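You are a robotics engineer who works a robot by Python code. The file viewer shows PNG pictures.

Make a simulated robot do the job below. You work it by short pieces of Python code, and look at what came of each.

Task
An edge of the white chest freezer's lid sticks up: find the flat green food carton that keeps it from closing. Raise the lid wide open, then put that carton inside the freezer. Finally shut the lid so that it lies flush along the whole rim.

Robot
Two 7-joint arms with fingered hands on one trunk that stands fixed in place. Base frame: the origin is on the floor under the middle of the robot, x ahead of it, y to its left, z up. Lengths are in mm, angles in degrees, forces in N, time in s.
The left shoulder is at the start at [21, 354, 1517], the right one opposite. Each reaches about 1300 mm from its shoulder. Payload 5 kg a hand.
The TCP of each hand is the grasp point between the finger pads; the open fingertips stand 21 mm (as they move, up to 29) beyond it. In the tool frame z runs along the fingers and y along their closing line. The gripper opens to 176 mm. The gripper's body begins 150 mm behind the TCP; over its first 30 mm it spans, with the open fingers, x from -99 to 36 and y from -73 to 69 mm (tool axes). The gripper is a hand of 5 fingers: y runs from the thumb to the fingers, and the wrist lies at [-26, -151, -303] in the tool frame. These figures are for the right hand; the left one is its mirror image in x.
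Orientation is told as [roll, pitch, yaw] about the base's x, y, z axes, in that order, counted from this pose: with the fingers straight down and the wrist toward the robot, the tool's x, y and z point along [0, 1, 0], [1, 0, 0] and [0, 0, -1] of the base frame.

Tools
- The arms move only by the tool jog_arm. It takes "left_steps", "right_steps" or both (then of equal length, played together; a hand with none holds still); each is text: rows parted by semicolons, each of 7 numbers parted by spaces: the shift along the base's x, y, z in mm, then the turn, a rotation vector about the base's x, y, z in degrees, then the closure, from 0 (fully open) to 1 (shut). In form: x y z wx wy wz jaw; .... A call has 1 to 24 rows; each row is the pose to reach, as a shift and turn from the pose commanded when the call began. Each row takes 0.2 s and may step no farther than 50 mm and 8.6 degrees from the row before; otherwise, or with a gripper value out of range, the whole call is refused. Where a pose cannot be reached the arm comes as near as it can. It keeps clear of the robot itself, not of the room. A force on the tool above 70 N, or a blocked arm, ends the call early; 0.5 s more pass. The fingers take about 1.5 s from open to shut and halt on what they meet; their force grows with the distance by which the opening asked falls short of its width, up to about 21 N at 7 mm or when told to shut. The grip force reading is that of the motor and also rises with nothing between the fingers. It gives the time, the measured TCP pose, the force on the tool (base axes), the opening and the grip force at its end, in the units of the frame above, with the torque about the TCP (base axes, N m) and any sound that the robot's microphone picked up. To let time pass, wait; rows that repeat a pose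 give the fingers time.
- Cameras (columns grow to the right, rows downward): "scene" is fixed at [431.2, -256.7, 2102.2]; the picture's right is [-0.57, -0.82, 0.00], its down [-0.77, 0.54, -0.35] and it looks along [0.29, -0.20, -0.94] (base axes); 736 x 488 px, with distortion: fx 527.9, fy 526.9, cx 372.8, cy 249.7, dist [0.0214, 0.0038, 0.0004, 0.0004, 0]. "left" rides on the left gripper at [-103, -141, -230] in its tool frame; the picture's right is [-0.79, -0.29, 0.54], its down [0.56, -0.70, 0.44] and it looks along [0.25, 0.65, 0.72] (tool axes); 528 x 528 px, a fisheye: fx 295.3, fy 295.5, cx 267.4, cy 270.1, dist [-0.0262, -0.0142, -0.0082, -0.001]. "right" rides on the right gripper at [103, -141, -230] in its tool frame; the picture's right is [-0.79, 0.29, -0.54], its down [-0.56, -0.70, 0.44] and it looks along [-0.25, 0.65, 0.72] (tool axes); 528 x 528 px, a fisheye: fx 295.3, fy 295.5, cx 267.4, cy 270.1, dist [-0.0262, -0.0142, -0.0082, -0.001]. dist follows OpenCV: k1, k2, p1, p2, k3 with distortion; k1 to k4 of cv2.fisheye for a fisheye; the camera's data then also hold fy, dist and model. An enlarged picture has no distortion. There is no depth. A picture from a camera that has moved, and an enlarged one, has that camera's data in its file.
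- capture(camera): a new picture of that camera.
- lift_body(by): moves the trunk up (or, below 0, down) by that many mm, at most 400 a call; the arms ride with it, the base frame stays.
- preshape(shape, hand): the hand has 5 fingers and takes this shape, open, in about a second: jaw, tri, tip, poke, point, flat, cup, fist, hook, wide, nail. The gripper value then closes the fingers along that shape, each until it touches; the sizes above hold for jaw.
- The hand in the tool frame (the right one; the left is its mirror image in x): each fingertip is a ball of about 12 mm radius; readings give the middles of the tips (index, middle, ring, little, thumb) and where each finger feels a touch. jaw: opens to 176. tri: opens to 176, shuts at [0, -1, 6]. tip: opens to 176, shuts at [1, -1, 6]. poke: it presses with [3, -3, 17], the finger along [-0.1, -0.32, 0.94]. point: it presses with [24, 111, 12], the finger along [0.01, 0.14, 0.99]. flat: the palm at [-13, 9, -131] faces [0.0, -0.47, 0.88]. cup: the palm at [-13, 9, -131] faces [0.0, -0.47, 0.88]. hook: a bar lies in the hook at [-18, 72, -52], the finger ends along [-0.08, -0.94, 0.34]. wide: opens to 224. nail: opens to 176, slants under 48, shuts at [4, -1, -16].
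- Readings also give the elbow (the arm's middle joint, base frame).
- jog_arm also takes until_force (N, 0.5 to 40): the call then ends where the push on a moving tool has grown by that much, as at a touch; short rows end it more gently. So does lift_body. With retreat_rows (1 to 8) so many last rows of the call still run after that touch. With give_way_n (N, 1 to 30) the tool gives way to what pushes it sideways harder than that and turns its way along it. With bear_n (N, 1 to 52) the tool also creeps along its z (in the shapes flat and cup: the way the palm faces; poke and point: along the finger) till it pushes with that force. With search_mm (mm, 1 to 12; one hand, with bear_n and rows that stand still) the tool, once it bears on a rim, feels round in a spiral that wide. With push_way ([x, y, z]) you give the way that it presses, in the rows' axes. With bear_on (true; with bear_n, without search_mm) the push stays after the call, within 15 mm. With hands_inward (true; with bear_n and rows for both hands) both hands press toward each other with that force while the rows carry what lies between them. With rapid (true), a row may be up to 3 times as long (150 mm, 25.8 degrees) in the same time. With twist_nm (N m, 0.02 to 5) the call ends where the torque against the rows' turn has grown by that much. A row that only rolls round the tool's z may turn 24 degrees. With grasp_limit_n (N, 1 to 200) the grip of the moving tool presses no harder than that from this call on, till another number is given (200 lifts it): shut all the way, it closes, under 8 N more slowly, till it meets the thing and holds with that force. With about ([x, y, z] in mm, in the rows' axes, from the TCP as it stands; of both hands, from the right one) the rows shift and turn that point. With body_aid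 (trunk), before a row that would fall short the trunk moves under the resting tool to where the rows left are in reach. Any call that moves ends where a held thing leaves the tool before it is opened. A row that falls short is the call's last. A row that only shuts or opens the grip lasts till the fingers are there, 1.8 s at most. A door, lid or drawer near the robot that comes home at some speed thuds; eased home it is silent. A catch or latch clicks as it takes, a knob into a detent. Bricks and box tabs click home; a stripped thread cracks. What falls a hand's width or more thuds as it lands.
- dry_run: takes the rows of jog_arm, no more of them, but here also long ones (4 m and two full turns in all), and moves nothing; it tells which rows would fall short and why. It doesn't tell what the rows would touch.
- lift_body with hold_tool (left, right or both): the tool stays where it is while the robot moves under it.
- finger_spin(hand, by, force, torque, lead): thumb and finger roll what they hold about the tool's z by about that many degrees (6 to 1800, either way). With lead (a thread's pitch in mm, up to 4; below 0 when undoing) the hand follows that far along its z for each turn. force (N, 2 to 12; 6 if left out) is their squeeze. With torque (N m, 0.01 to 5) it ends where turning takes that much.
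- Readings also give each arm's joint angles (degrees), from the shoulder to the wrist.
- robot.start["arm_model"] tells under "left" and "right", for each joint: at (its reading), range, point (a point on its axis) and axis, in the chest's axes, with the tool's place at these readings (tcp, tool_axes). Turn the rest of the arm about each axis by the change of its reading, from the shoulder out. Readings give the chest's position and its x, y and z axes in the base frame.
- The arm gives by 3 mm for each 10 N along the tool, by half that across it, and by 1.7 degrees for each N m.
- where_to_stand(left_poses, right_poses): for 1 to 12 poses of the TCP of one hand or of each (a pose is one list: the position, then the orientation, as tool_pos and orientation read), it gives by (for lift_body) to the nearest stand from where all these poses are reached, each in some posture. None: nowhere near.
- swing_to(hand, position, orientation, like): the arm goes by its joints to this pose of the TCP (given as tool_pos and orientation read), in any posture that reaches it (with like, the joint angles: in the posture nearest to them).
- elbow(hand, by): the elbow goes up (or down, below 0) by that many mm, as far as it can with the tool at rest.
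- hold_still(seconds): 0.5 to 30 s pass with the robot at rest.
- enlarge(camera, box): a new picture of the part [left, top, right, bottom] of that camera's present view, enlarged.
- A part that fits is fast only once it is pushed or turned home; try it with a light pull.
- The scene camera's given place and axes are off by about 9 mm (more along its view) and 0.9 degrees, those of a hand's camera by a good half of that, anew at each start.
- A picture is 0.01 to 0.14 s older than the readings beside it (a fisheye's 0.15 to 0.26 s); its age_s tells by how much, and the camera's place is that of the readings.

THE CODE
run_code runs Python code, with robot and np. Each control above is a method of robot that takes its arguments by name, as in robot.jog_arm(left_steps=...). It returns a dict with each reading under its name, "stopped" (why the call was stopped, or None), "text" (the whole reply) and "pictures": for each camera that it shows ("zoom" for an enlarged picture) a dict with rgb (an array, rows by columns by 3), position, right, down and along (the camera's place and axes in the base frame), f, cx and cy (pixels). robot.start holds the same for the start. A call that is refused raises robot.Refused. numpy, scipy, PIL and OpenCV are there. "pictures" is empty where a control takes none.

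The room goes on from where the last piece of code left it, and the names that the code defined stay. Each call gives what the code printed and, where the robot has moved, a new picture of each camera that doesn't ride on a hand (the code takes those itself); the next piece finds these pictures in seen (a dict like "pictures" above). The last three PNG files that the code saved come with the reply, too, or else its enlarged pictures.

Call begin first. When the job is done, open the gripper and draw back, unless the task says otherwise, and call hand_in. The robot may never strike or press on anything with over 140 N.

Request:
begin()

```text
The code runs in /workdir/runs/start0.
time: 0.0
left_tool_pos: [867.5, 94.1, 1445.8]
left_orientation: [0.0, 0.0, 0.1]
left_wrist_force: [-0.4, -0.2, 0.3]
left_wrist_torque: [0.01, 0.02, -0.02]
left_grip_width: 175.6
left_gripper_force: 0.0
left_shape: jaw
left_fingertips: [[-11.0, 99.3, 6.1], [19.3, 99.7, 7.2], [47.9, 101.2, 0.0], [75.0, 98.1, -32.1], [0.1, -100.7, 3.6]]
left_joint angles: [85.4, 15.2, -53.1, 86.5, 45.9, -105.1, 51.3]
left_elbow: [510.8, 454.4, 1497.7]
right_tool_pos: [606.8, -631.6, 1517.1]
right_orientation: [-0.2, 0.2, 0.0]
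right_wrist_force: [-0.6, 0.7, -0.3]
right_wrist_torque: [-0.01, -0.01, 0.01]
right_grip_width: 175.9
right_gripper_force: 0.1
right_shape: jaw
right_fingertips: [[11.0, 99.5, 6.3], [-19.0, 99.9, 7.3], [-48.2, 101.4, -0.5], [-75.0, 98.1, -30.8], [-0.1, -100.8, 3.7]]
right_joint angles: [72.2, 77.8, -27.9, 112.4, -96.8, 100.4, -152.1]
right_elbow: [148.0, -839.1, 1509.9]
trunk travel left (down, up): [-675.0, 126.0]
chest position: [22.0, 0.4, 1516.8]
chest axes: [[0.9999, -0.0002, -0.0173], [0.0002, 1.0, 0.0], [0.0173, 0.0, 0.9999]]
at 0 s; pictures: scene
```

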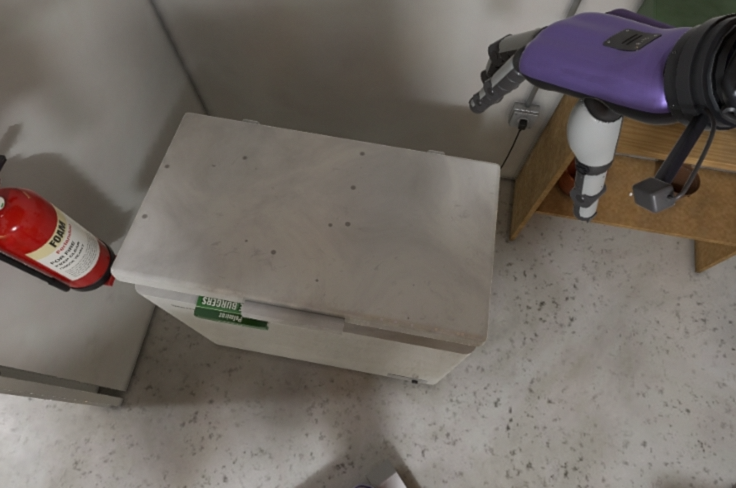

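```python
import numpy as np, cv2, json
from PIL import Image
print({k:v for k,v in robot.start.items() if k not in ('pictures','text')})
s=robot.start['pictures']['scene']
print({k:v for k,v in s.items() if k!='rgb'})
r=robot.capture(camera='left'); L=r['pictures']['left']; Image.fromarray(L['rgb']).save('l.png')
print({k:v for k,v in L.items() if k!='rgb'})
r=robot.capture(camera='right'); R=r['pictures']['right']; Image.fromarray(R['rgb']).save('r.png')
print({k:v for k,v in R.items() if k!='rgb'})
r=robot.enlarge(camera='scene',box=[100,230,380,400]); Z=r['pictures']['zoom']; Image.fromarray(Z['rgb']).save('z.png')
print({k:v for k,v in Z.items() if k!='rgb'})
```

```text
{'stopped': None, 'time': 0.0, 'left_tool_pos': [867.5, 94.1, 1445.8], 'left_orientation': [0.0, 0.0, 0.1], 'left_wrist_force': [-0.4, -0.2, 0.3], 'left_wrist_torque': [0.01, 0.02, -0.02], 'left_grip_width': 175.6, 'left_gripper_force': 0.0, 'left_shape': 'jaw', 'left_fingertips': [[-11.0, 99.3, 6.1], [19.3, 99.7, 7.2], [47.9, 101.2, 0.0], [75.0, 98.1, -32.1], [0.1, -100.7, 3.6]], 'left_joint angles': [85.4, 15.2, -53.1, 86.5, 45.9, -105.1, 51.3], 'left_elbow': [510.8, 454.4, 1497.7], 'right_tool_pos': [606.8, -631.6, 1517.1], 'right_orientation': [-0.2, 0.2, 0.0], 'right_wrist_force': [-0.6, 0.7, -0.3], 'right_wrist_torque': [-0.01, -0.01, 0.01], 'right_grip_width': 175.9, 'right_gripper_force': 0.1, 'right_shape': 'jaw', 'right_fingertips': [[11.0, 99.5, 6.3], [-19.0, 99.9, 7.3], [-48.2, 101.4, -0.5], [-75.0, 98.1, -30.8], [-0.1, -100.8, 3.7]], 'right_joint angles': [72.2, 77.8, -27.9, 112.4, -96.8, 100.4, -152.1], 'right_elbow': [148.0, -839.1, 1509.9], 'trunk travel left (down, up)': [-675.0, 126.0], 'chest position': [22.0, 0.4, 1516.8], 'chest axes': [[0.9999, -0.0002, -0.0173], [0.0002, 1.0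, 0.0], [0.0173, 0.0, 0.9999]], 'arm_model': {'left': {'at': [85.37, 15.19, -53.1, 86.46, 45.94, -105.08, 51.33], 'range': [[-66.0, 170.0], [-23.0, 147.0], [-147.0, 147.0], [2.0, 144.0], [-164.0, 164.0], [-115.0, 115.0], [-172.0, 172.0]], 'point': [[-2.1, 268.4, 0.3], [-2.1, 354.2, 0.3], [142.2, 393.4, -9.2], [487.8, 456.6, -10.1], [567.9, 356.8, 71.8], [664.4, 120.5, 253.7], [698.9, 120.6, 210.8]], 'axis': [[0.0, -1.0, 0.0], [0.0662, 0.0, 0.9978], [-0.9629, -0.262, 0.0639], [0.1041, -0.5795, -0.8083], [-0.3079, 0.754, -0.5802], [-0.6072, -0.6252, -0.4903], [-0.6272, -0.0018, 0.7789]], 'slides': [False, False, False, False, False, False, False], 'tcp': [824.8, 94.9, -44.0], 'tool_axes': [[-0.0015, 1.0, 0.0011], [0.9995, 0.0014, 0.0321], [0.0321, 0.0012, -0.9995]]}, 'right': {'at': [72.24, 77.8, -27.94, 112.36, -96.81, 100.38, -152.06], 'range': [[-66.0, 170.0], [-23.0, 147.0], [-147.0, 147.0], [2.0, 144.0], [-164.0, 164.0], [-115.0, 115.0], [-172.0, 172.0]], 'point': [[-2.1, -268.3, 0.3], [-2.1, -354.1, 0.3], [28.2, -500.5, -8.9], [124.4, -838.4, -4.2], [224.5, -801.9, 104.2], [401.9, -656.6, 317.8], [436.2, -656.8, 274.8]], 'axis': [[0.0, -1.0, 0.0], [-0.2912, 0.0, -0.9567], [0.2022, -0.9774, -0.0615], [-0.6896, -0.1867, 0.6997], [0.5662, 0.4634, 0.6817], [-0.3665, 0.8823, -0.2954], [0.6243, -0.0022, -0.7812]], 'slides': [False, False, False, False, False, False, False], 'tcp': [561.2, -631.3, 19.4], 'tool_axes': [[-0.0006, 1.0, -0.0033], [0.9996, 0.0007, 0.0284], [0.0284, -0.0033, -0.9996]]}}}
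{'position': array([ 431.2, -256.7, 2102.2]), 'right': array([-0.5728, -0.8197,  0.    ]), 'down': array([-0.7677,  0.5364, -0.3506]), 'along': array([ 0.2874, -0.2008, -0.9365]), 'f': 527.9, 'cx': 372.8, 'cy': 249.7, 'fy': 526.9, 'dist': array([0.0214, 0.0038, 0.0004, 0.0004, 0.    ]), 'model': 'radial', 'age_s': 0.113}
{'position': array([ 726.2,   -7.2, 1676. ]), 'right': array([-0.2852, -0.791 , -0.5413]), 'down': array([-0.7021,  0.5568, -0.4438]), 'along': array([ 0.6525,  0.2535, -0.7141]), 'f': 295.3, 'cx': 267.4, 'cy': 270.1, 'fy': 295.5, 'dist': array([-0.0262, -0.0142, -0.0082, -0.001 ]), 'model': 'fisheye', 'age_s': 0.231}
{'position': array([ 465.4, -527.7, 1747.4]), 'right': array([ 0.2902, -0.7894,  0.5409]), 'down': array([-0.7042, -0.5589, -0.4378]), 'along': array([ 0.6479, -0.2538, -0.7181]), 'f': 295.3, 'cx': 267.4, 'cy': 270.1, 'fy': 295.5, 'dist': array([-0.0262, -0.0142, -0.0082, -0.001 ]), 'model': 'fisheye', 'age_s': 0.211}
{'position': array([ 431.2, -256.7, 2102.2]), 'right': array([-0.5728, -0.8197,  0.    ]), 'down': array([-0.7677,  0.5364, -0.3506]), 'along': array([ 0.2874, -0.2008, -0.9365]), 'f': 1395.1, 'cx': 716.9, 'cy': 70.7, 'age_s': 0.113}
at 0 s; pictures: l.png, r.png, z.png
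```

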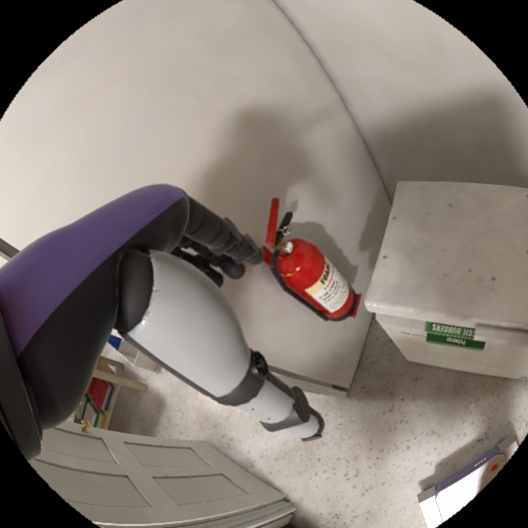

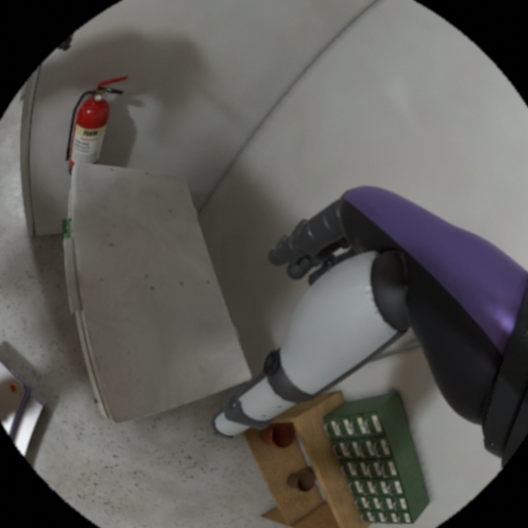

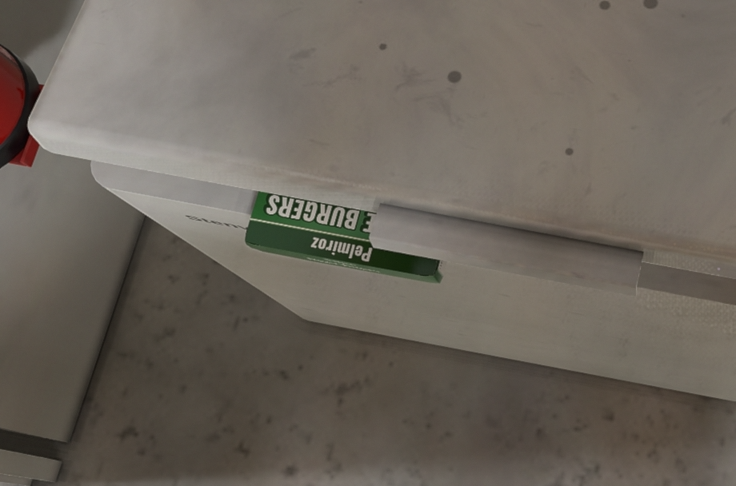

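```python
from scipy.spatial.transform import Rotation as Rot
S0=robot.start['pictures']['scene']; L0=L; R0=R; Z0=Z
def KD(c):
    K=np.array([[c['f'],0,c['cx']],[0,c.get('fy',c['f']),c['cy']],[0,0,1.]])
    return K, c.get('dist',None), c.get('model',None)
def axes(c): return np.array([c['right'],c['down'],c['along']],float).T
def ray(c,uv):
    K,D,m=KD(c); p=np.array(uv,float).reshape(1,1,2)
    if m=='fisheye': n=cv2.fisheye.undistortPoints(p,K,np.array(D,float)).ravel()
    else: n=cv2.undistortPoints(p,K,None if D is None else np.array(D,float)).ravel()
    d=axes(c)@np.array([n[0],n[1],1.]); return np.array(c['position'],float), d/np.linalg.norm(d)
def proj(c,P):
    K,D,m=KD(c); P=np.atleast_2d(np.array(P,float)); q=(P-c['position'])@axes(c)
    if m=='fisheye':
        r=np.hypot(q[:,0],q[:,1]); th=np.arctan2(r,q[:,2]); td=th*(1+D[0]*th**2+D[1]*th**4+D[2]*th**6+D[3]*th**8)
        s=td/np.maximum(r,1e-9); return np.c_[K[0,0]*q[:,0]*s+K[0,2],K[1,1]*q[:,1]*s+K[1,2]]
    return cv2.projectPoints(q.reshape(-1,1,3),np.zeros(3),np.zeros(3),K,np.zeros(5) if D is None else np.array(D,float))[0].reshape(-1,2)
def tri(*obs):
    A=np.zeros((3,3));b=np.zeros(3);rs=[ray(c,uv) for c,uv in obs]
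    for o,d in rs:
        M=np.eye(3)-np.outer(d,d);A+=M;b+=M@o
    P=np.linalg.solve(A,b)
    return P.round(1),[round(float(np.linalg.norm(np.cross(P-o,d))),1) for o,d in rs]
def onz(c,uv,z):
    o,d=ray(c,uv); return (o+d*(z-o[2])/d[2]).round(1)
def crop(c,box,sc,name):
    im=Image.fromarray(c['rgb']).crop(box); im=im.resize((im.width*sc,im.height*sc),Image.BICUBIC); im.save(name)
print('FL lid top',tri((S0,(111,270)),(L0,(366,301)),(R0,(75,165))))
print('BL lid top',tri((S0,(185,113)),(L0,(399,182)),(R0,(185,176))))
print('FR lid top',tri((S0,(485,341)),(R0,(111,421))))
print('BR lid top',tri((S0,(500,165)),(R0,(251,379))))
print('carton FL',tri((Z0,(246,243)),(L0,(427,340))))
print('carton FR',tri((Z0,(438,276)),(L0,(485,348))))
crop(L0,(340,260,528,400),5,'a.png'); crop(R0,(30,140,170,440),3,'b.png')
r=robot.enlarge(camera='scene',box=[300,260,520,400]); Z1=r['pictures']['zoom']; Image.fromarray(Z1['rgb']).save('z.png')
```

```text
FL lid top (array([1091.2,   23.2,  931.7]), [6.9, 6.5, 13.0])
BL lid top (array([1436.9, -323.1,  868.9]), [5.0, 6.2, 6.5])
FR lid top (array([ 465.9, -575.4,  976.6]), [2.8, 2.8])
BR lid top (array([ 821. , -949.7,  837.9]), [2.6, 2.6])
carton FL (array([932.8, -71. , 826.2]), [1.1, 1.1])
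carton FR (array([ 804.2, -203. ,  828.7]), [0.7, 0.7])
at 0 s; pictures: a.png, b.png, z.png
```

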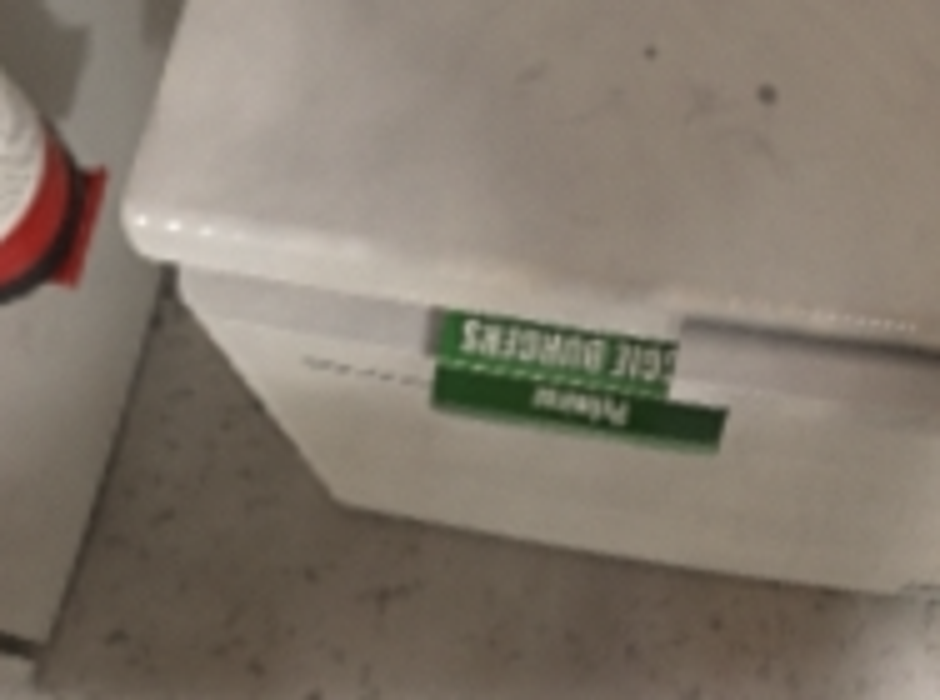

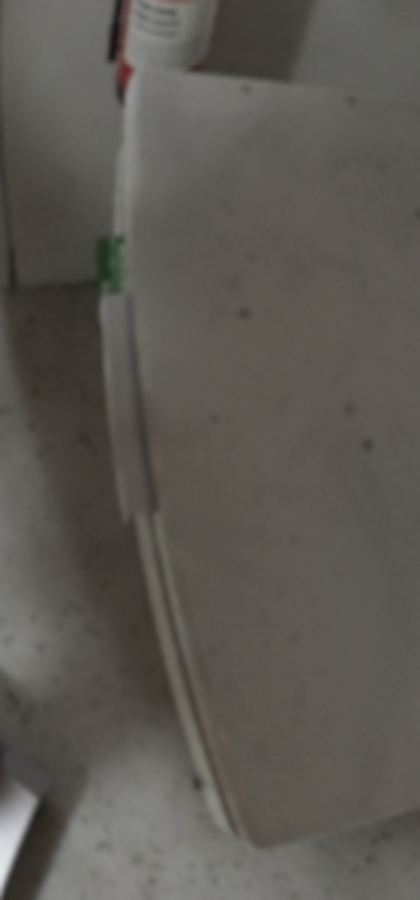

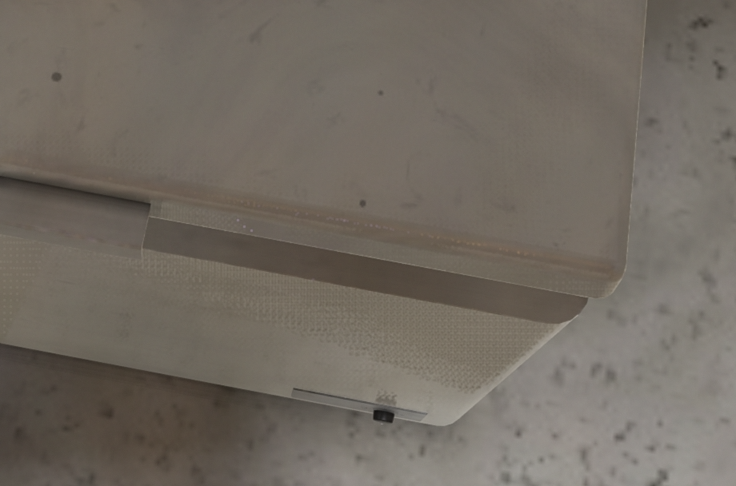

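```python
print('ext bottom bracket',tri((S0,(111,281)),(L0,(358,305))))
print('ext valve',tri((L0,(288,246)),(R0,(99,97))))
print('ext lever tip',tri((L0,(275,199)),(R0,(127,78))))
print('wall end floor',onz(S0,(122,404),0),onz(L0,(347,396),0),onz(R0,(33,236),0))
print('wall floor',onz(S0,(155,309),0),onz(L0,(370,320),0))
print('back wall floor',onz(S0,(505,178),0))
for uv in [(295,500),(290,527),(235,527)]: print('door',uv,onz(L0,uv,0))
for z in (0,500,1000): print(z,[onz(L0,uv,z) for uv in [(50,428),(190,440),(295,500)]])
print('base',onz(S0,(385,445),0),onz(L0,(500,445),200))
print('handle ends',tri((Z0,(380,205)),(L0,(476.5,323.5))), tri((Z0,(370,247)),(L0,(474,340))))
print('handle R',tri((Z1,(150,203)),(R0,(82,310))))
for uv in [((245,158),None),((353,187),(R0,(146,276.5))),((348,224),(R0,(152,288)))]: pass
r=robot.enlarge(camera='left',box=[0,300,330,528]); Image.fromarray(r['pictures']['zoom']['rgb']).save('z.png')
print(robot.start['text'][:300])
```

```text
ext bottom bracket (array([1148. ,   58.1,  816.6]), [10.8, 10.8])
ext valve (array([1246.2,  110. , 1129.1]), [5.4, 5.4])
ext lever tip (array([1330.8,   65.3, 1209.8]), [6.7, 6.7])
wall end floor [1108.5  435.8    0. ] [1092.8  425.7    0. ] [1100.9  436.4    0. ]
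wall floor [1372.4  166.2    0. ] [1439.3   97.9    0. ]
back wall floor [ 1019.  -1388.5     0. ]
door (295, 500) [582.5 979.8   0. ]
door (290, 527) [ 387.5 1084.9    0. ]
door (235, 527) [ 449.9 1525.2    0. ]
0 [array([2159.6, 5758. ,    0. ]), array([1248.8, 1724.4,   -0. ]), array([582.5, 979.8,   0. ])]
500 [array([1732. , 4038.1,  500. ]), array([1092.9, 1207.8,  500. ]), array([625.4, 685.3, 500. ])]
1000 [array([1304.4, 2318.1, 1000. ]), array([ 937. ,  691.2, 1000. ]), array([ 668.2,  390.9, 1000. ])]
base [ 412.8 -299.1    0. ] [ 365.9 -207.4  200. ]
handle ends (array([ 863.1, -197.9,  915.5]), [1.7, 1.7]) (array([ 834.3, -170.4,  912.1]), [0.8, 0.8])
handle R (array([ 687.1, -360.7,  933.7]), [4.0, 4.0])
time: 0.0
left_tool_pos: [867.5, 94.1, 1445.8]
left_orientation: [0.0, 0.0, 0.1]
left_wrist_force: [-0.4, -0.2, 0.3]
left_wrist_torque: [0.01, 0.02, -0.02]
left_grip_width: 175.6
left_gripper_force: 0.0
left_shape: jaw
left_fingertips: [[-11.0, 99.3, 6.1], [19.3, 99.7, 7.2], [47.9, 101.2, 0.0], [75.
at 0 s; pictures: z.png
```

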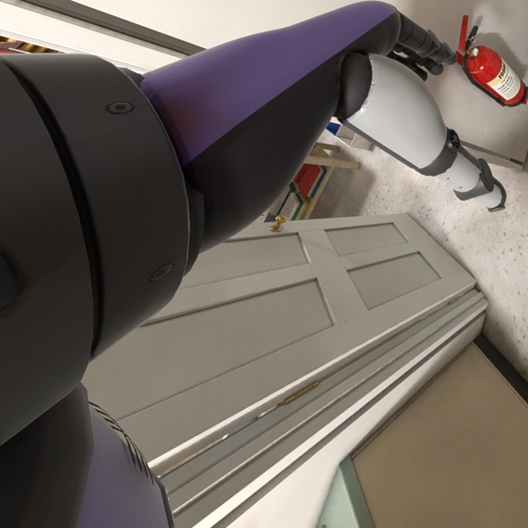

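```python
RB=np.array([[0,1,0],[1,0,0],[0,0,-1.]]).T
def o2R(o): return Rot.from_euler('xyz',o,degrees=True).as_matrix()@RB
def R2o(Rm): return Rot.from_matrix(Rm@RB.T).as_euler('xyz',degrees=True)
st=dict(robot.start)
def upd(r):
    for k,v in r.items():
        if k not in('pictures','text'): st[k]=v
    return r
def pose(h): return np.array(st[h+'_tool_pos'],float), o2R(st[h+'_orientation'])
jaw={'left':0.,'right':0.}
def show(h=None):
    for hh in ([h] if h else ['left','right']):
        print(hh,'t',st['time'],'pos',st[hh+'_tool_pos'],'ori',st[hh+'_orientation'],'F',st[hh+'_wrist_force'],'T',st[hh+'_wrist_torque'],'w',st[hh+'_grip_width'],'gf',st[hh+'_gripper_force'],'elb',st[hh+'_elbow'],'J',st[hh+'_joint angles'],'stop',st.get('stopped'))
def fmt(rows): return '; '.join(' '.join('%.3f'%v for v in r) for r in rows)
def mkrows(h,P,Rm=None,j=None,step=40,ang=7,n=None):
    p0,R0_=pose(h); P=np.array(P,float)
    w=np.zeros(3) if Rm is None else Rot.from_matrix(Rm@R0_.T).as_rotvec(degrees=True)
    d=P-p0
    if n is None: n=max(1,int(np.ceil(np.linalg.norm(d)/step)),int(np.ceil(np.linalg.norm(w)/ang)))
    j=jaw[h] if j is None else j
    return [list(d*(i+1)/n)+list(w*(i+1)/n)+[j] for i in range(n)]
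def goto(h,P,Rm=None,j=None,step=40,ang=7,**kw):
    if j is not None: jaw[h]=j
    for it in range(6):
        rows=mkrows(h,P,Rm,j,step,ang)
        r=upd(robot.jog_arm(**{h+'_steps':fmt(rows[:24])},**kw))
        if r['stopped'] or len(rows)<=24: break
    show(h)
    e=np.linalg.norm(pose(h)[0]-np.array(P))
    if e>4 or r['stopped']: print('ERR',round(e,1),[l for l in r['text'].split('\n') if not l.startswith(('left_','right_','chest','trunk','time'))])
    return r
def dry(h,P,Rm=None,n=12):
    r=robot.dry_run(**{h+'_steps':fmt(mkrows(h,P,Rm,n=n))}); print(r['text']); return r
def cap(c,name=None):
    r=robot.capture(camera=c); p=r['pictures'][c]
    if name: Image.fromarray(p['rgb']).save(name)
    return p
def zoom(c,box,name=None):
    r=robot.enlarge(camera=c,box=list(box)); p=r['pictures']['zoom']
    if name: Image.fromarray(p['rgb']).save(name)
    return p
Rv=o2R([0,-35,-55]); print(Rv.round(2))
camL=np.array([-103,-141,-230.]); 
Pv=np.array([720,130,1080.]); print('cam',Pv+Rv@camL,'look',Rv@np.array([.25,.65,.72]),'wrist',Pv+Rv@np.array([26,-151,-303]))
dry('left',Pv,Rv)
```

```text
[[ 0.82  0.47  0.33]
 [ 0.57 -0.67 -0.47]
 [ 0.    0.57 -0.82]]
cam [ 493.71132616  273.59869855 1187.53069266] look [ 0.74706086 -0.63105178 -0.21696479] wrist [ 570.667212    388.59894022 1241.59302753]
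every row is in reach
left fingertips at the last pose, as now bent (base frame): [[758.0, 55.0, 1134.0], [783.0, 72.0, 1133.0], [805.0, 91.0, 1139.0], [815.0, 124.0, 1164.0], [672.0, 197.0, 1020.0]]
at 0 s; pictures: scene
```

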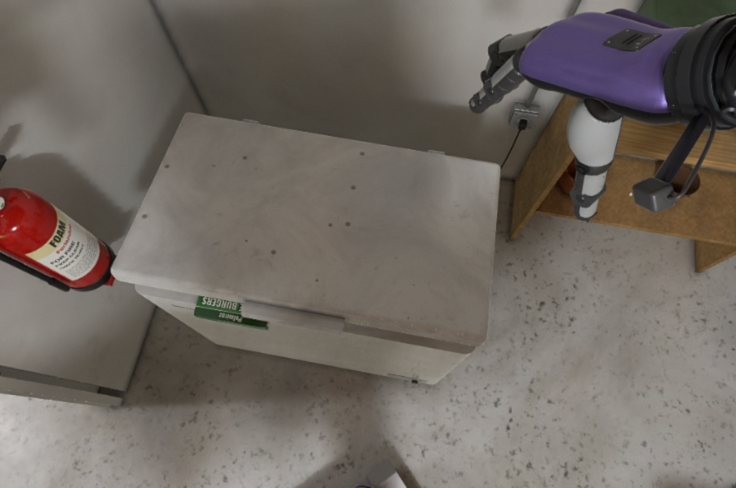

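```python
goto('left',Pv,Rv)
L1=cap('left','l.png')
```

```text
left t 3.3 pos [719.7, 133.3, 1082.6] ori [-0.4, -35.1, -55.0] F [0.6, 0.2, 0.3] T [0.04, -0.01, 0.03] w 175.9 gf 0.0 elb [255.8, 741.8, 1303.8] J [45.2, 54.6, -66.8, 112.0, 69.4, -12.9, -8.5] stop None
ERR 4.2 ["left joints allow a turn about the tool's z of: [0.0, 0.0]"]
at 3 s; pictures: scene, l.png
```

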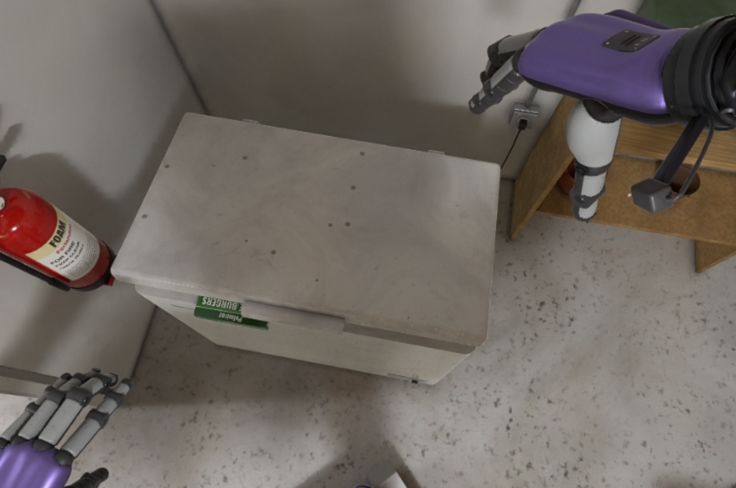

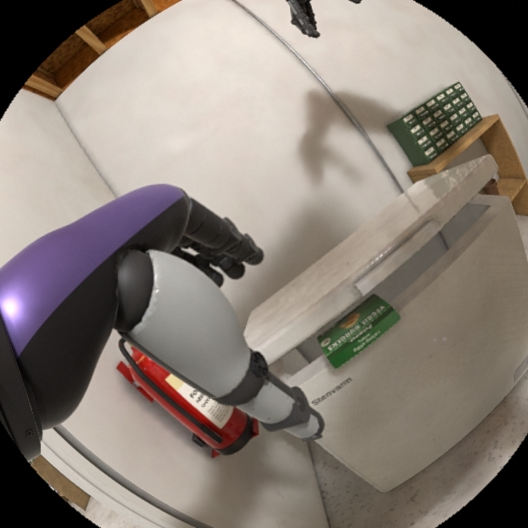

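```python
LZ1=zoom('left',(295,255,425,385),'a.png')
LZ2=zoom('left',(340,140,528,328),'b.png')
```

```text
at 3 s; pictures: a.png, b.png
```

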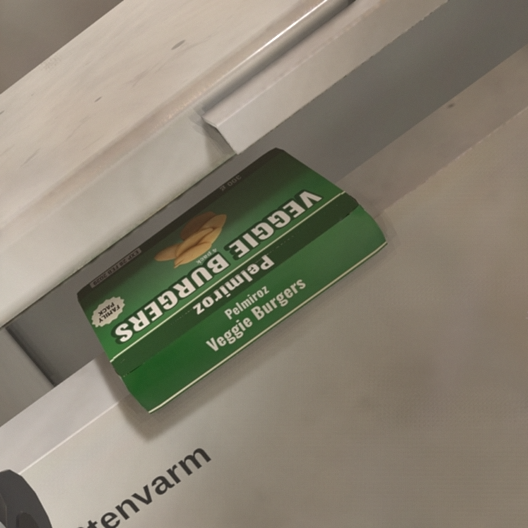

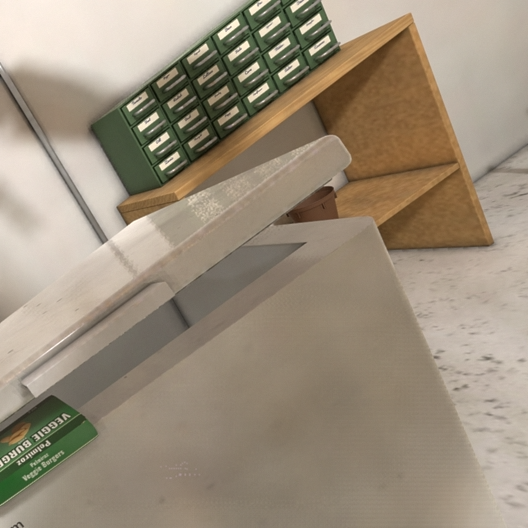

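```python
Z2=zoom('scene',(180,280,290,353),'z.png')
print('cFL',tri((Z0,(246,243)),(LZ1,(120,375))))
print('cFR',tri((Z0,(438,276)),(LZ1,(359,205))))
print('cFRb',tri((Z0,(441,283)),(LZ1,(386,243))))
print('rim FR',tri((Z1,(572,320)),(LZ2,(372,219))))
print('handle L root',tri((Z0,(380,205)),(LZ1,(203,117))))
print('handle R',tri((Z1,(143,250)),(LZ2,(166,282))))
print('handle L out',tri((Z0,(370,238)),(LZ1,(217,128))),tri((Z0,(374,247)),(LZ1,(236,155))))
print('lid FR top',tri((Z1,(620,275)),(LZ2,(333,136))))
```

```text
cFL (array([934.1, -72.1, 820.4]), [2.2, 2.2])
cFR (array([ 802.5, -203.4,  821.8]), [3.2, 3.2])
cFRb (array([ 802.5, -201.6,  790.4]), [5.0, 5.0])
rim FR (array([ 464.5, -576.3,  805.2]), [6.6, 6.6])
handle L root (array([ 858.2, -198.6,  916.2]), [3.2, 3.2])
handle R (array([ 664.1, -341. ,  926.8]), [4.6, 4.6])
handle L out (array([ 837.1, -176.5,  918.6]), [2.8, 2.8]) (array([ 835.2, -173.9,  898. ]), [2.8, 2.8])
lid FR top (array([ 466.3, -587.3,  941.4]), [5.6, 5.6])
at 3 s; pictures: z.png
```

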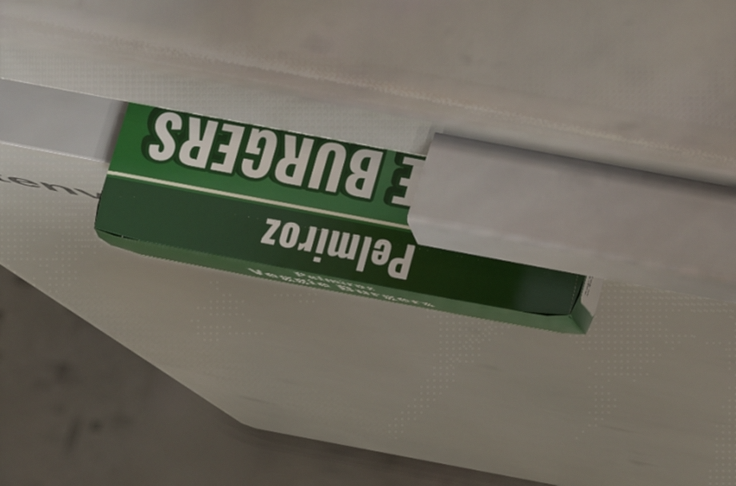

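```python
upd(robot.lift_body(by=-150)); show()
Rv2=o2R([0,-45,-55]); Pv2=np.array([800,70,860.])
print('cam',Pv2+Rv2@camL)
goto('left',Pv2,Rv2)
L2=cap('left','l.png')
```

```text
left t 5.7 pos [715.9, 133.3, 929.9] ori [-0.1, -34.8, -54.9] F [-0.6, -1.4, -1.1] T [0.07, -0.21, 0.22] w 175.9 gf 0.0 elb [248.0, 735.8, 1130.9] J [41.0, 53.3, -60.4, 113.0, 67.5, -16.5, -9.2] stop None
right t 5.7 pos [606.2, -630.5, 1368.3] ori [-0.2, 0.3, 0.0] F [-0.7, 0.2, -0.4] T [-0.06, -0.06, -0.03] w 175.9 gf 0.0 elb [153.9, -837.7, 1357.0] J [71.1, 77.3, -25.1, 112.8, -97.1, 101.4, -152.0] stop None
cam [565.15723821 225.8152022  922.93250353]
left t 7.0 pos [803.0, 69.3, 862.4] ori [-0.7, -45.4, -55.3] F [0.4, -0.3, 0.7] T [0.05, 0.06, 0.06] w 175.9 gf 0.0 elb [250.6, 611.8, 1004.0] J [29.5, 34.2, -45.8, 92.1, 110.9, -19.1, -69.1] stop None
at 7 s; pictures: scene, l.png
```

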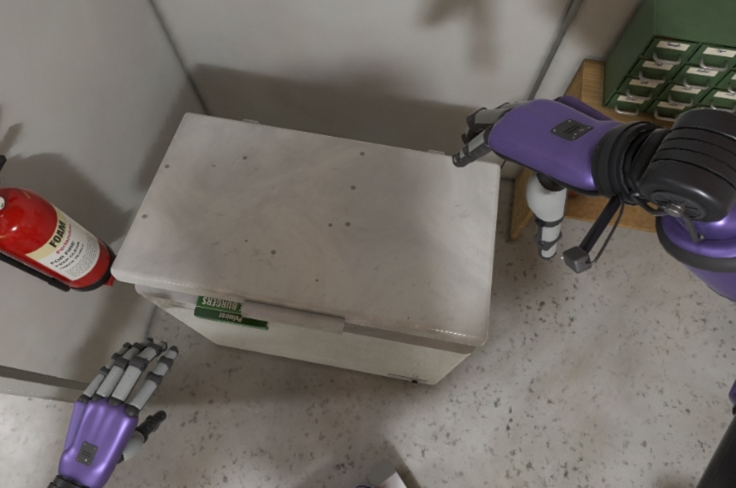

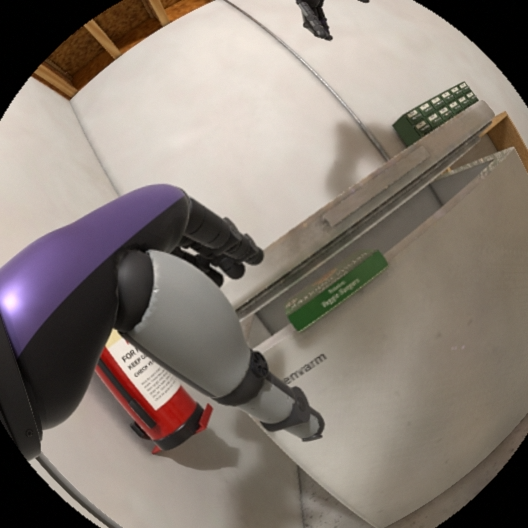

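```python
LZ3=zoom('left',(265,205,405,345),'a.png')
LZ4=zoom('left',(360,80,528,248),'b.png')
LZ5=zoom('left',(220,260,330,370),'c.png')
```

```text
at 7 s; pictures: a.png, b.png, c.png
```

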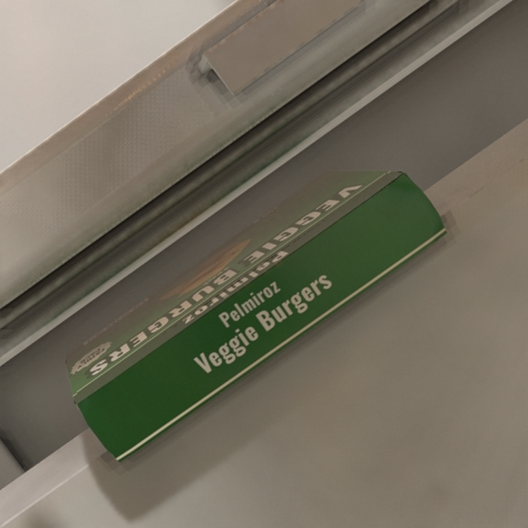

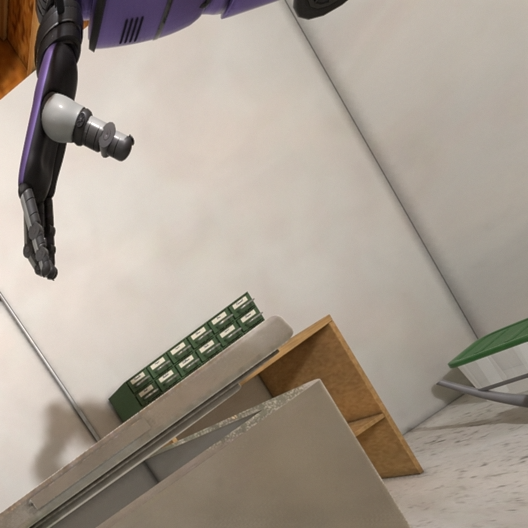

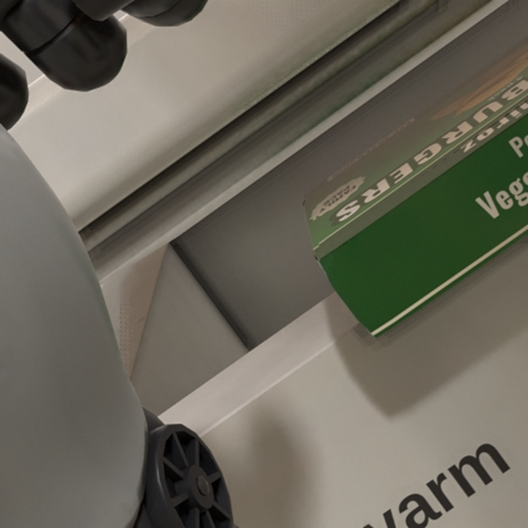

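```python
print('cFL',tri((Z2,(96,229)),(LZ1,(120,375)),(LZ3,(74,400))))
print('cFR',tri((Z2,(575,315)),(LZ1,(359,205)),(LZ3,(403,172))))
print('cFLb',tri((LZ1,(148,412)),(LZ3,(117,461))))
print('cFRb',tri((Z2,(585,334)),(LZ1,(386,243)),(LZ3,(447,232))))
print('cBL',tri((LZ1,(78,290)),(LZ3,(66,358))))
print('cBR',tri((LZ1,(279,148)),(LZ3,(330,172))))
print('rim FR',tri((Z1,(572,320)),(LZ2,(372,219)),(LZ4,(319,379))))
print('handle L out top',tri((Z2,(408,210)),(LZ1,(217,128)),(LZ3,(208,58))))
print('handle L out bot',tri((Z2,(418,243)),(LZ1,(236,155)),(LZ3,(235,96))))
print('handle R out top',tri((Z1,(143,250)),(LZ2,(166,282)),(LZ4,(149,413))))
crop(LZ3,(0,0,300,300),3,'a.png'); crop(LZ1,(100,20,360,220),3,'b.png'); crop(LZ4,(0,300,360,528),3,'c.png')
```

```text
cFL (array([935.4, -70.8, 822.7]), [1.3, 4.9, 4.2])
cFR (array([ 803.4, -201.3,  824.6]), [2.7, 5.6, 3.0])
cFLb (array([928.4, -64.9, 791.6]), [3.5, 3.5])
cFRb (array([ 803. , -200.3,  791.2]), [4.7, 6.1, 1.4])
cBL (array([1013.6, -150.4,  825. ]), [5.9, 5.9])
cBR (array([ 880.6, -278.7,  826.7]), [4.7, 4.7])
rim FR (array([ 466.6, -578.3,  802. ]), [4.6, 9.0, 4.6])
handle L out top (array([ 839.8, -177.2,  919.7]), [2.8, 5.2, 2.5])
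handle L out bot (array([ 835.9, -172.7,  898.9]), [1.8, 4.2, 2.4])
handle R out top (array([ 662.1, -341. ,  927.1]), [6.5, 2.7, 3.8])
at 7 s; pictures: a.png, b.png, c.png
```

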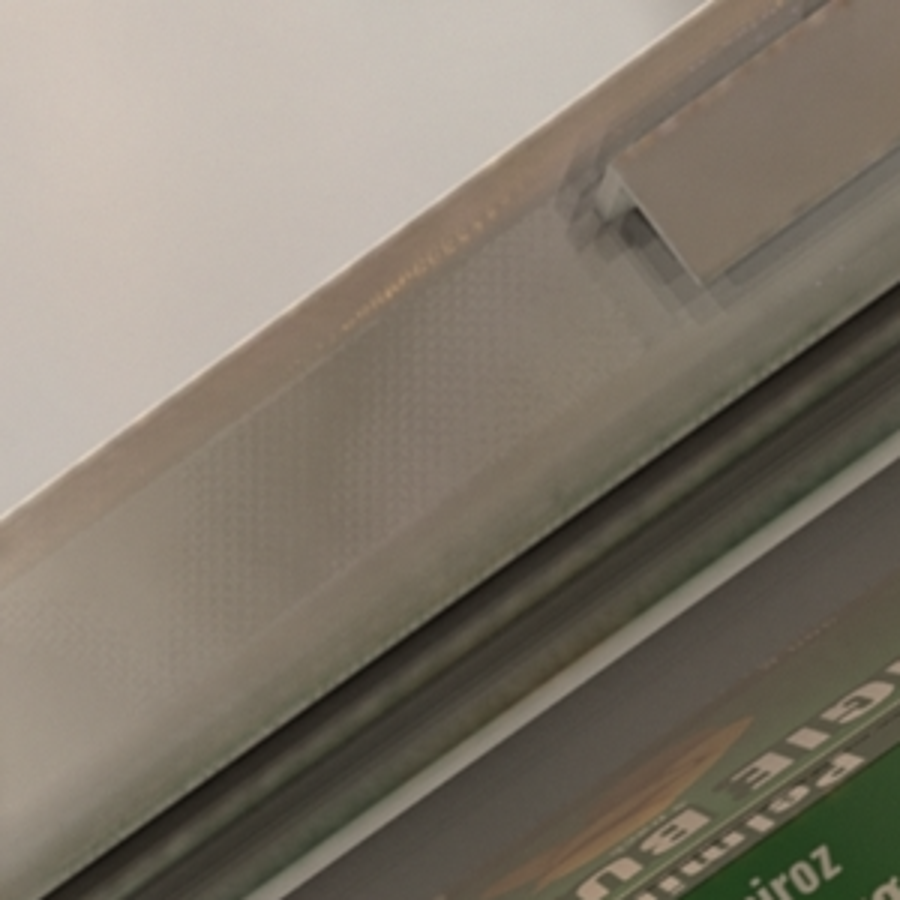

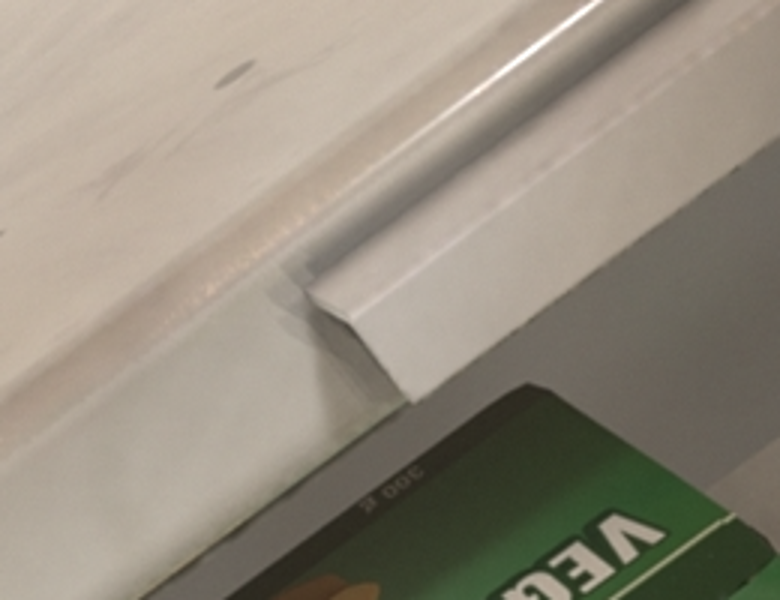

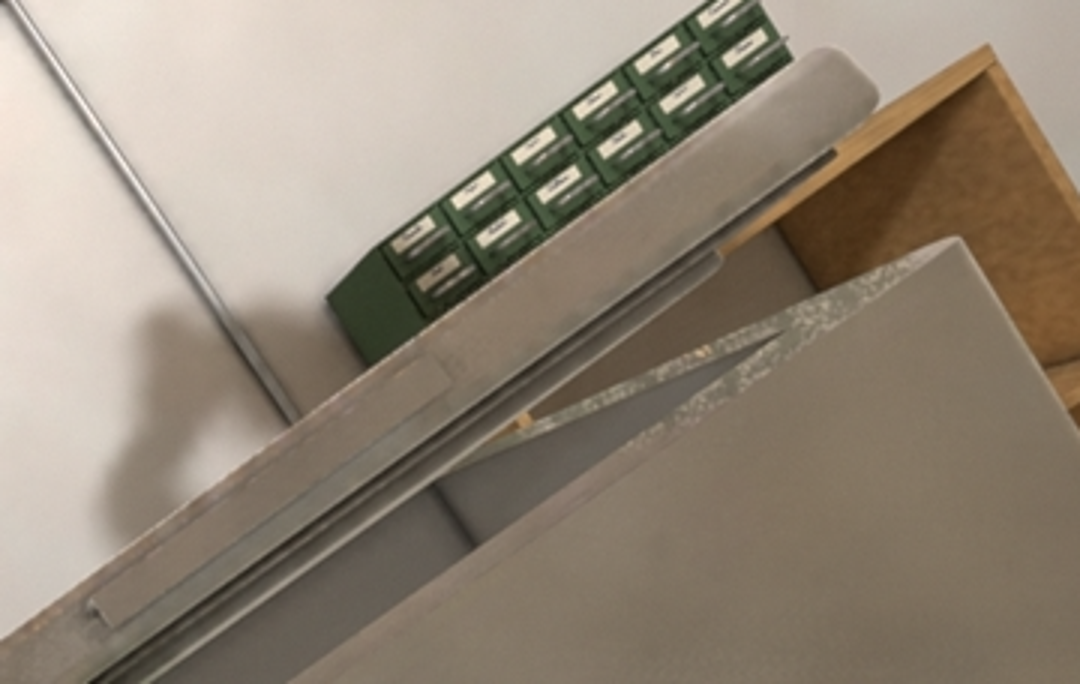

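```python
phi=np.radians(44.); A=np.array([np.cos(phi),np.sin(phi),0]); B=np.array([np.sin(phi),-np.cos(phi),0]); UP=np.array([0,0,1.])
O=np.array([466,-578,0.])
def W(a,b,z): return O+a*A+b*B+z*UP
def F(P): P=np.array(P,float)-O; return np.array([P@A,P@B,P[2]]).round(1)
bh,zh=510.,805.
def lidax(th):
    t=np.radians(th); return -np.cos(t)*B+np.sin(t)*UP, np.sin(t)*B+np.cos(t)*UP   # radial, normal
def lidP(th,a,r,h):
    er,en=lidax(th); return W(a,bh,zh)+r*er+h*en
def lidR(th,psi):
    er,en=lidax(th); p=np.radians(psi); z=-er*np.cos(p)+A*np.sin(p); y=en; return np.array([np.cross(y,z),y,z]).T
def rows_from(h,poses,j=None):
    p0,R0_=pose(h); j=jaw[h] if j is None else j
    return [list(P-p0)+list(Rot.from_matrix(Rm@R0_.T).as_rotvec(degrees=True))+[j] for P,Rm in poses]
print('shelf',F(onz(S0,(513,240),0)),F(onz(S0,(697,272),0)),onz(S0,(513,240),0),onz(S0,(697,272),0))
print('tote',onz(LZ4,(440,385),0),onz(LZ4,(500,400),0))
for a_,psi,dl in [(150,30,15),(200,15,15),(350,20,15),(80,45,15)]:
    ps=[(lidP(9,a_,600,60),lidR(9+dl,psi))]+[(lidP(th,a_,470,25),lidR(th+dl*(1-th/45.),psi)) for th in (9,20,35,50,65,80,90,100)]
    print(a_,psi,R2o(ps[1][1]).round(),ps[1][0].round())
    r=robot.dry_run(right_steps=fmt(rows_from('right',ps))); print(r['text'])
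```

```text
shelf [-230.4  675.5    0. ] [-989.7  678.1    0. ] [  769.5 -1224.      0. ] [  225.1 -1753.3     0. ]
tote [ -203.  -3119.4     0. ] [ -148.3 -2435.1     0. ]
150 30 [ 30. -69. -46.] [ 608. -510.  903.]
right hand would fall short: row 1, 2, 3, 4, 5, 6 (row 1: joint 4 at its end (1 is at the shoulder); short by 315.0 mm and 49.0 degrees; another posture of the arm reaches the last pose; with body_aid the robot looks for a place from which the rows are in reach)
right fingertips at the last pose, as now bent (base frame): [[1078.0, -980.0, 1278.0], [1061.0, -999.0, 1263.0], [1042.0, -1021.0, 1254.0], [1010.0, -1044.0, 1268.0], [933.0, -844.0, 1245.0]]
200 15 [ 15. -69. -46.] [ 644. -475.  903.]
right hand would fall short: row 1, 2, 3, 4, 5 (row 1: joint 4 at its end (1 is at the shoulder); short by 325.0 mm and 51.0 degrees; another posture of the arm reaches the last pose; with body_aid the robot looks for a place from which the rows are in reach)
right fingertips at the last pose, as now bent (base frame): [[1114.0, -946.0, 1275.0], [1094.0, -967.0, 1267.0], [1073.0, -988.0, 1266.0], [1044.0, -1007.0, 1289.0], [968.0, -810.0, 1245.0]]
350 20 [ 20. -69. -46.] [ 752. -371.  903.]
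right hand would fall short: row 1, 2, 3, 4, 5, 9 (row 1: joint 4 at its end (1 is at the shoulder); short by 350.0 mm and 49.0 degrees; no clear posture reaches the last pose from here; it does with the tool turned by [1.0, -30.0, -4.0] degrees about the base axes; with body_aid the robot looks for a place from which the rows are in reach)
right fingertips at the last pose, as now bent (base frame): [[1222.0, -841.0, 1276.0], [1203.0, -862.0, 1265.0], [1182.0, -883.0, 1262.0], [1152.0, -904.0, 1282.0], [1076.0, -706.0, 1245.0]]
80 45 [ 45. -69. -46.] [ 558. -558.  903.]
right hand would fall short: row 1, 2, 3, 4, 5, 6 (row 1: joint 4 at its end (1 is at the shoulder); short by 300.0 mm and 49.0 degrees; another posture of the arm reaches the last pose; with body_aid the robot looks for a place from which the rows are in reach)
right fingertips at the last pose, as now bent (base frame): [[1027.0, -1029.0, 1281.0], [1014.0, -1045.0, 1260.0], [998.0, -1065.0, 1244.0], [965.0, -1091.0, 1248.0], [883.0, -892.0, 1246.0]]
at 7 s; pictures: scene
```

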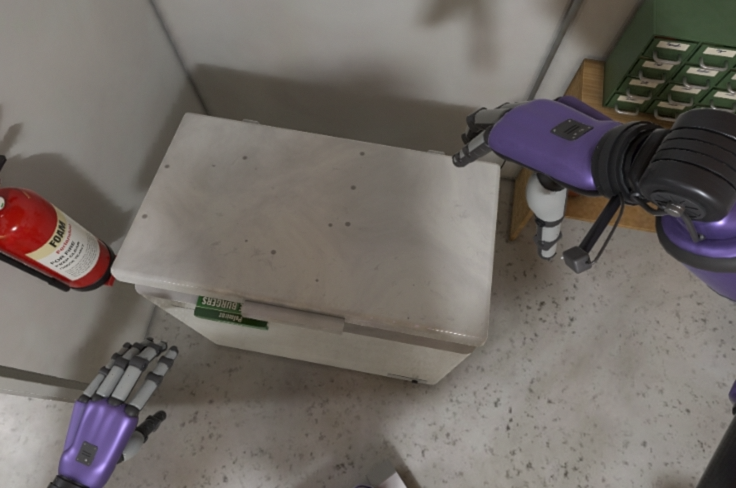

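```python
from scipy.optimize import least_squares
AM=robot.start['arm_model']
def chest(dz=0):
    return np.array(st['chest position'],float)+[0,0,dz], np.array(st['chest axes'],float).T
def fk(h,q,ch=None):
    m=AM[h]; cp,cR=chest() if ch is None else ch
    Rm=np.eye(3); t=np.zeros(3); pts=[]
    for i in range(7):
        p=np.array(m['point'][i]); ax=np.array(m['axis'][i]); ax=ax/np.linalg.norm(ax)
        pts.append(cp+cR@(Rm@p+t))
        Ri=Rot.from_rotvec(ax*np.radians(q[i]-m['at'][i])).as_matrix()
        t=t+Rm@(p-Ri@p); Rm=Rm@Ri
    return cp+cR@(Rm@np.array(m['tcp'])+t), cR@Rm@np.array(m['tool_axes']).T, np.array(pts)
for h in ('left','right'):
    P,Rm,pts=fk(h,st[h+'_joint angles']); print(P.round(),R2o(Rm).round(1),st[h+'_tool_pos'],st[h+'_orientation'],pts[3].round(),st[h+'_elbow'])
print(st['chest position'],st['chest axes'],st['trunk travel left (down, up)'])
```

```text
[787.  70. 874.] [  0.4 -45.9 -55.9] [803.0, 69.3, 862.4] [-0.7, -45.4, -55.3] [ 247.  614. 1002.] [250.6, 611.8, 1004.0]
[ 583. -629. 1377.] [-0.2 -0.5  0.1] [605.7, -630.7, 1368.1] [-0.2, 0.4, 0.2] [ 153. -836. 1355.] [156.9, -837.3, 1354.8]
[24.2, 0.7, 1366.8] [[0.9993, -0.0002, -0.037], [0.0002, 1.0, 0.0], [0.037, 0.0, 0.9993]] [-525.0, 276.0]
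at 7 s; pictures: none, as the robot has not moved
```

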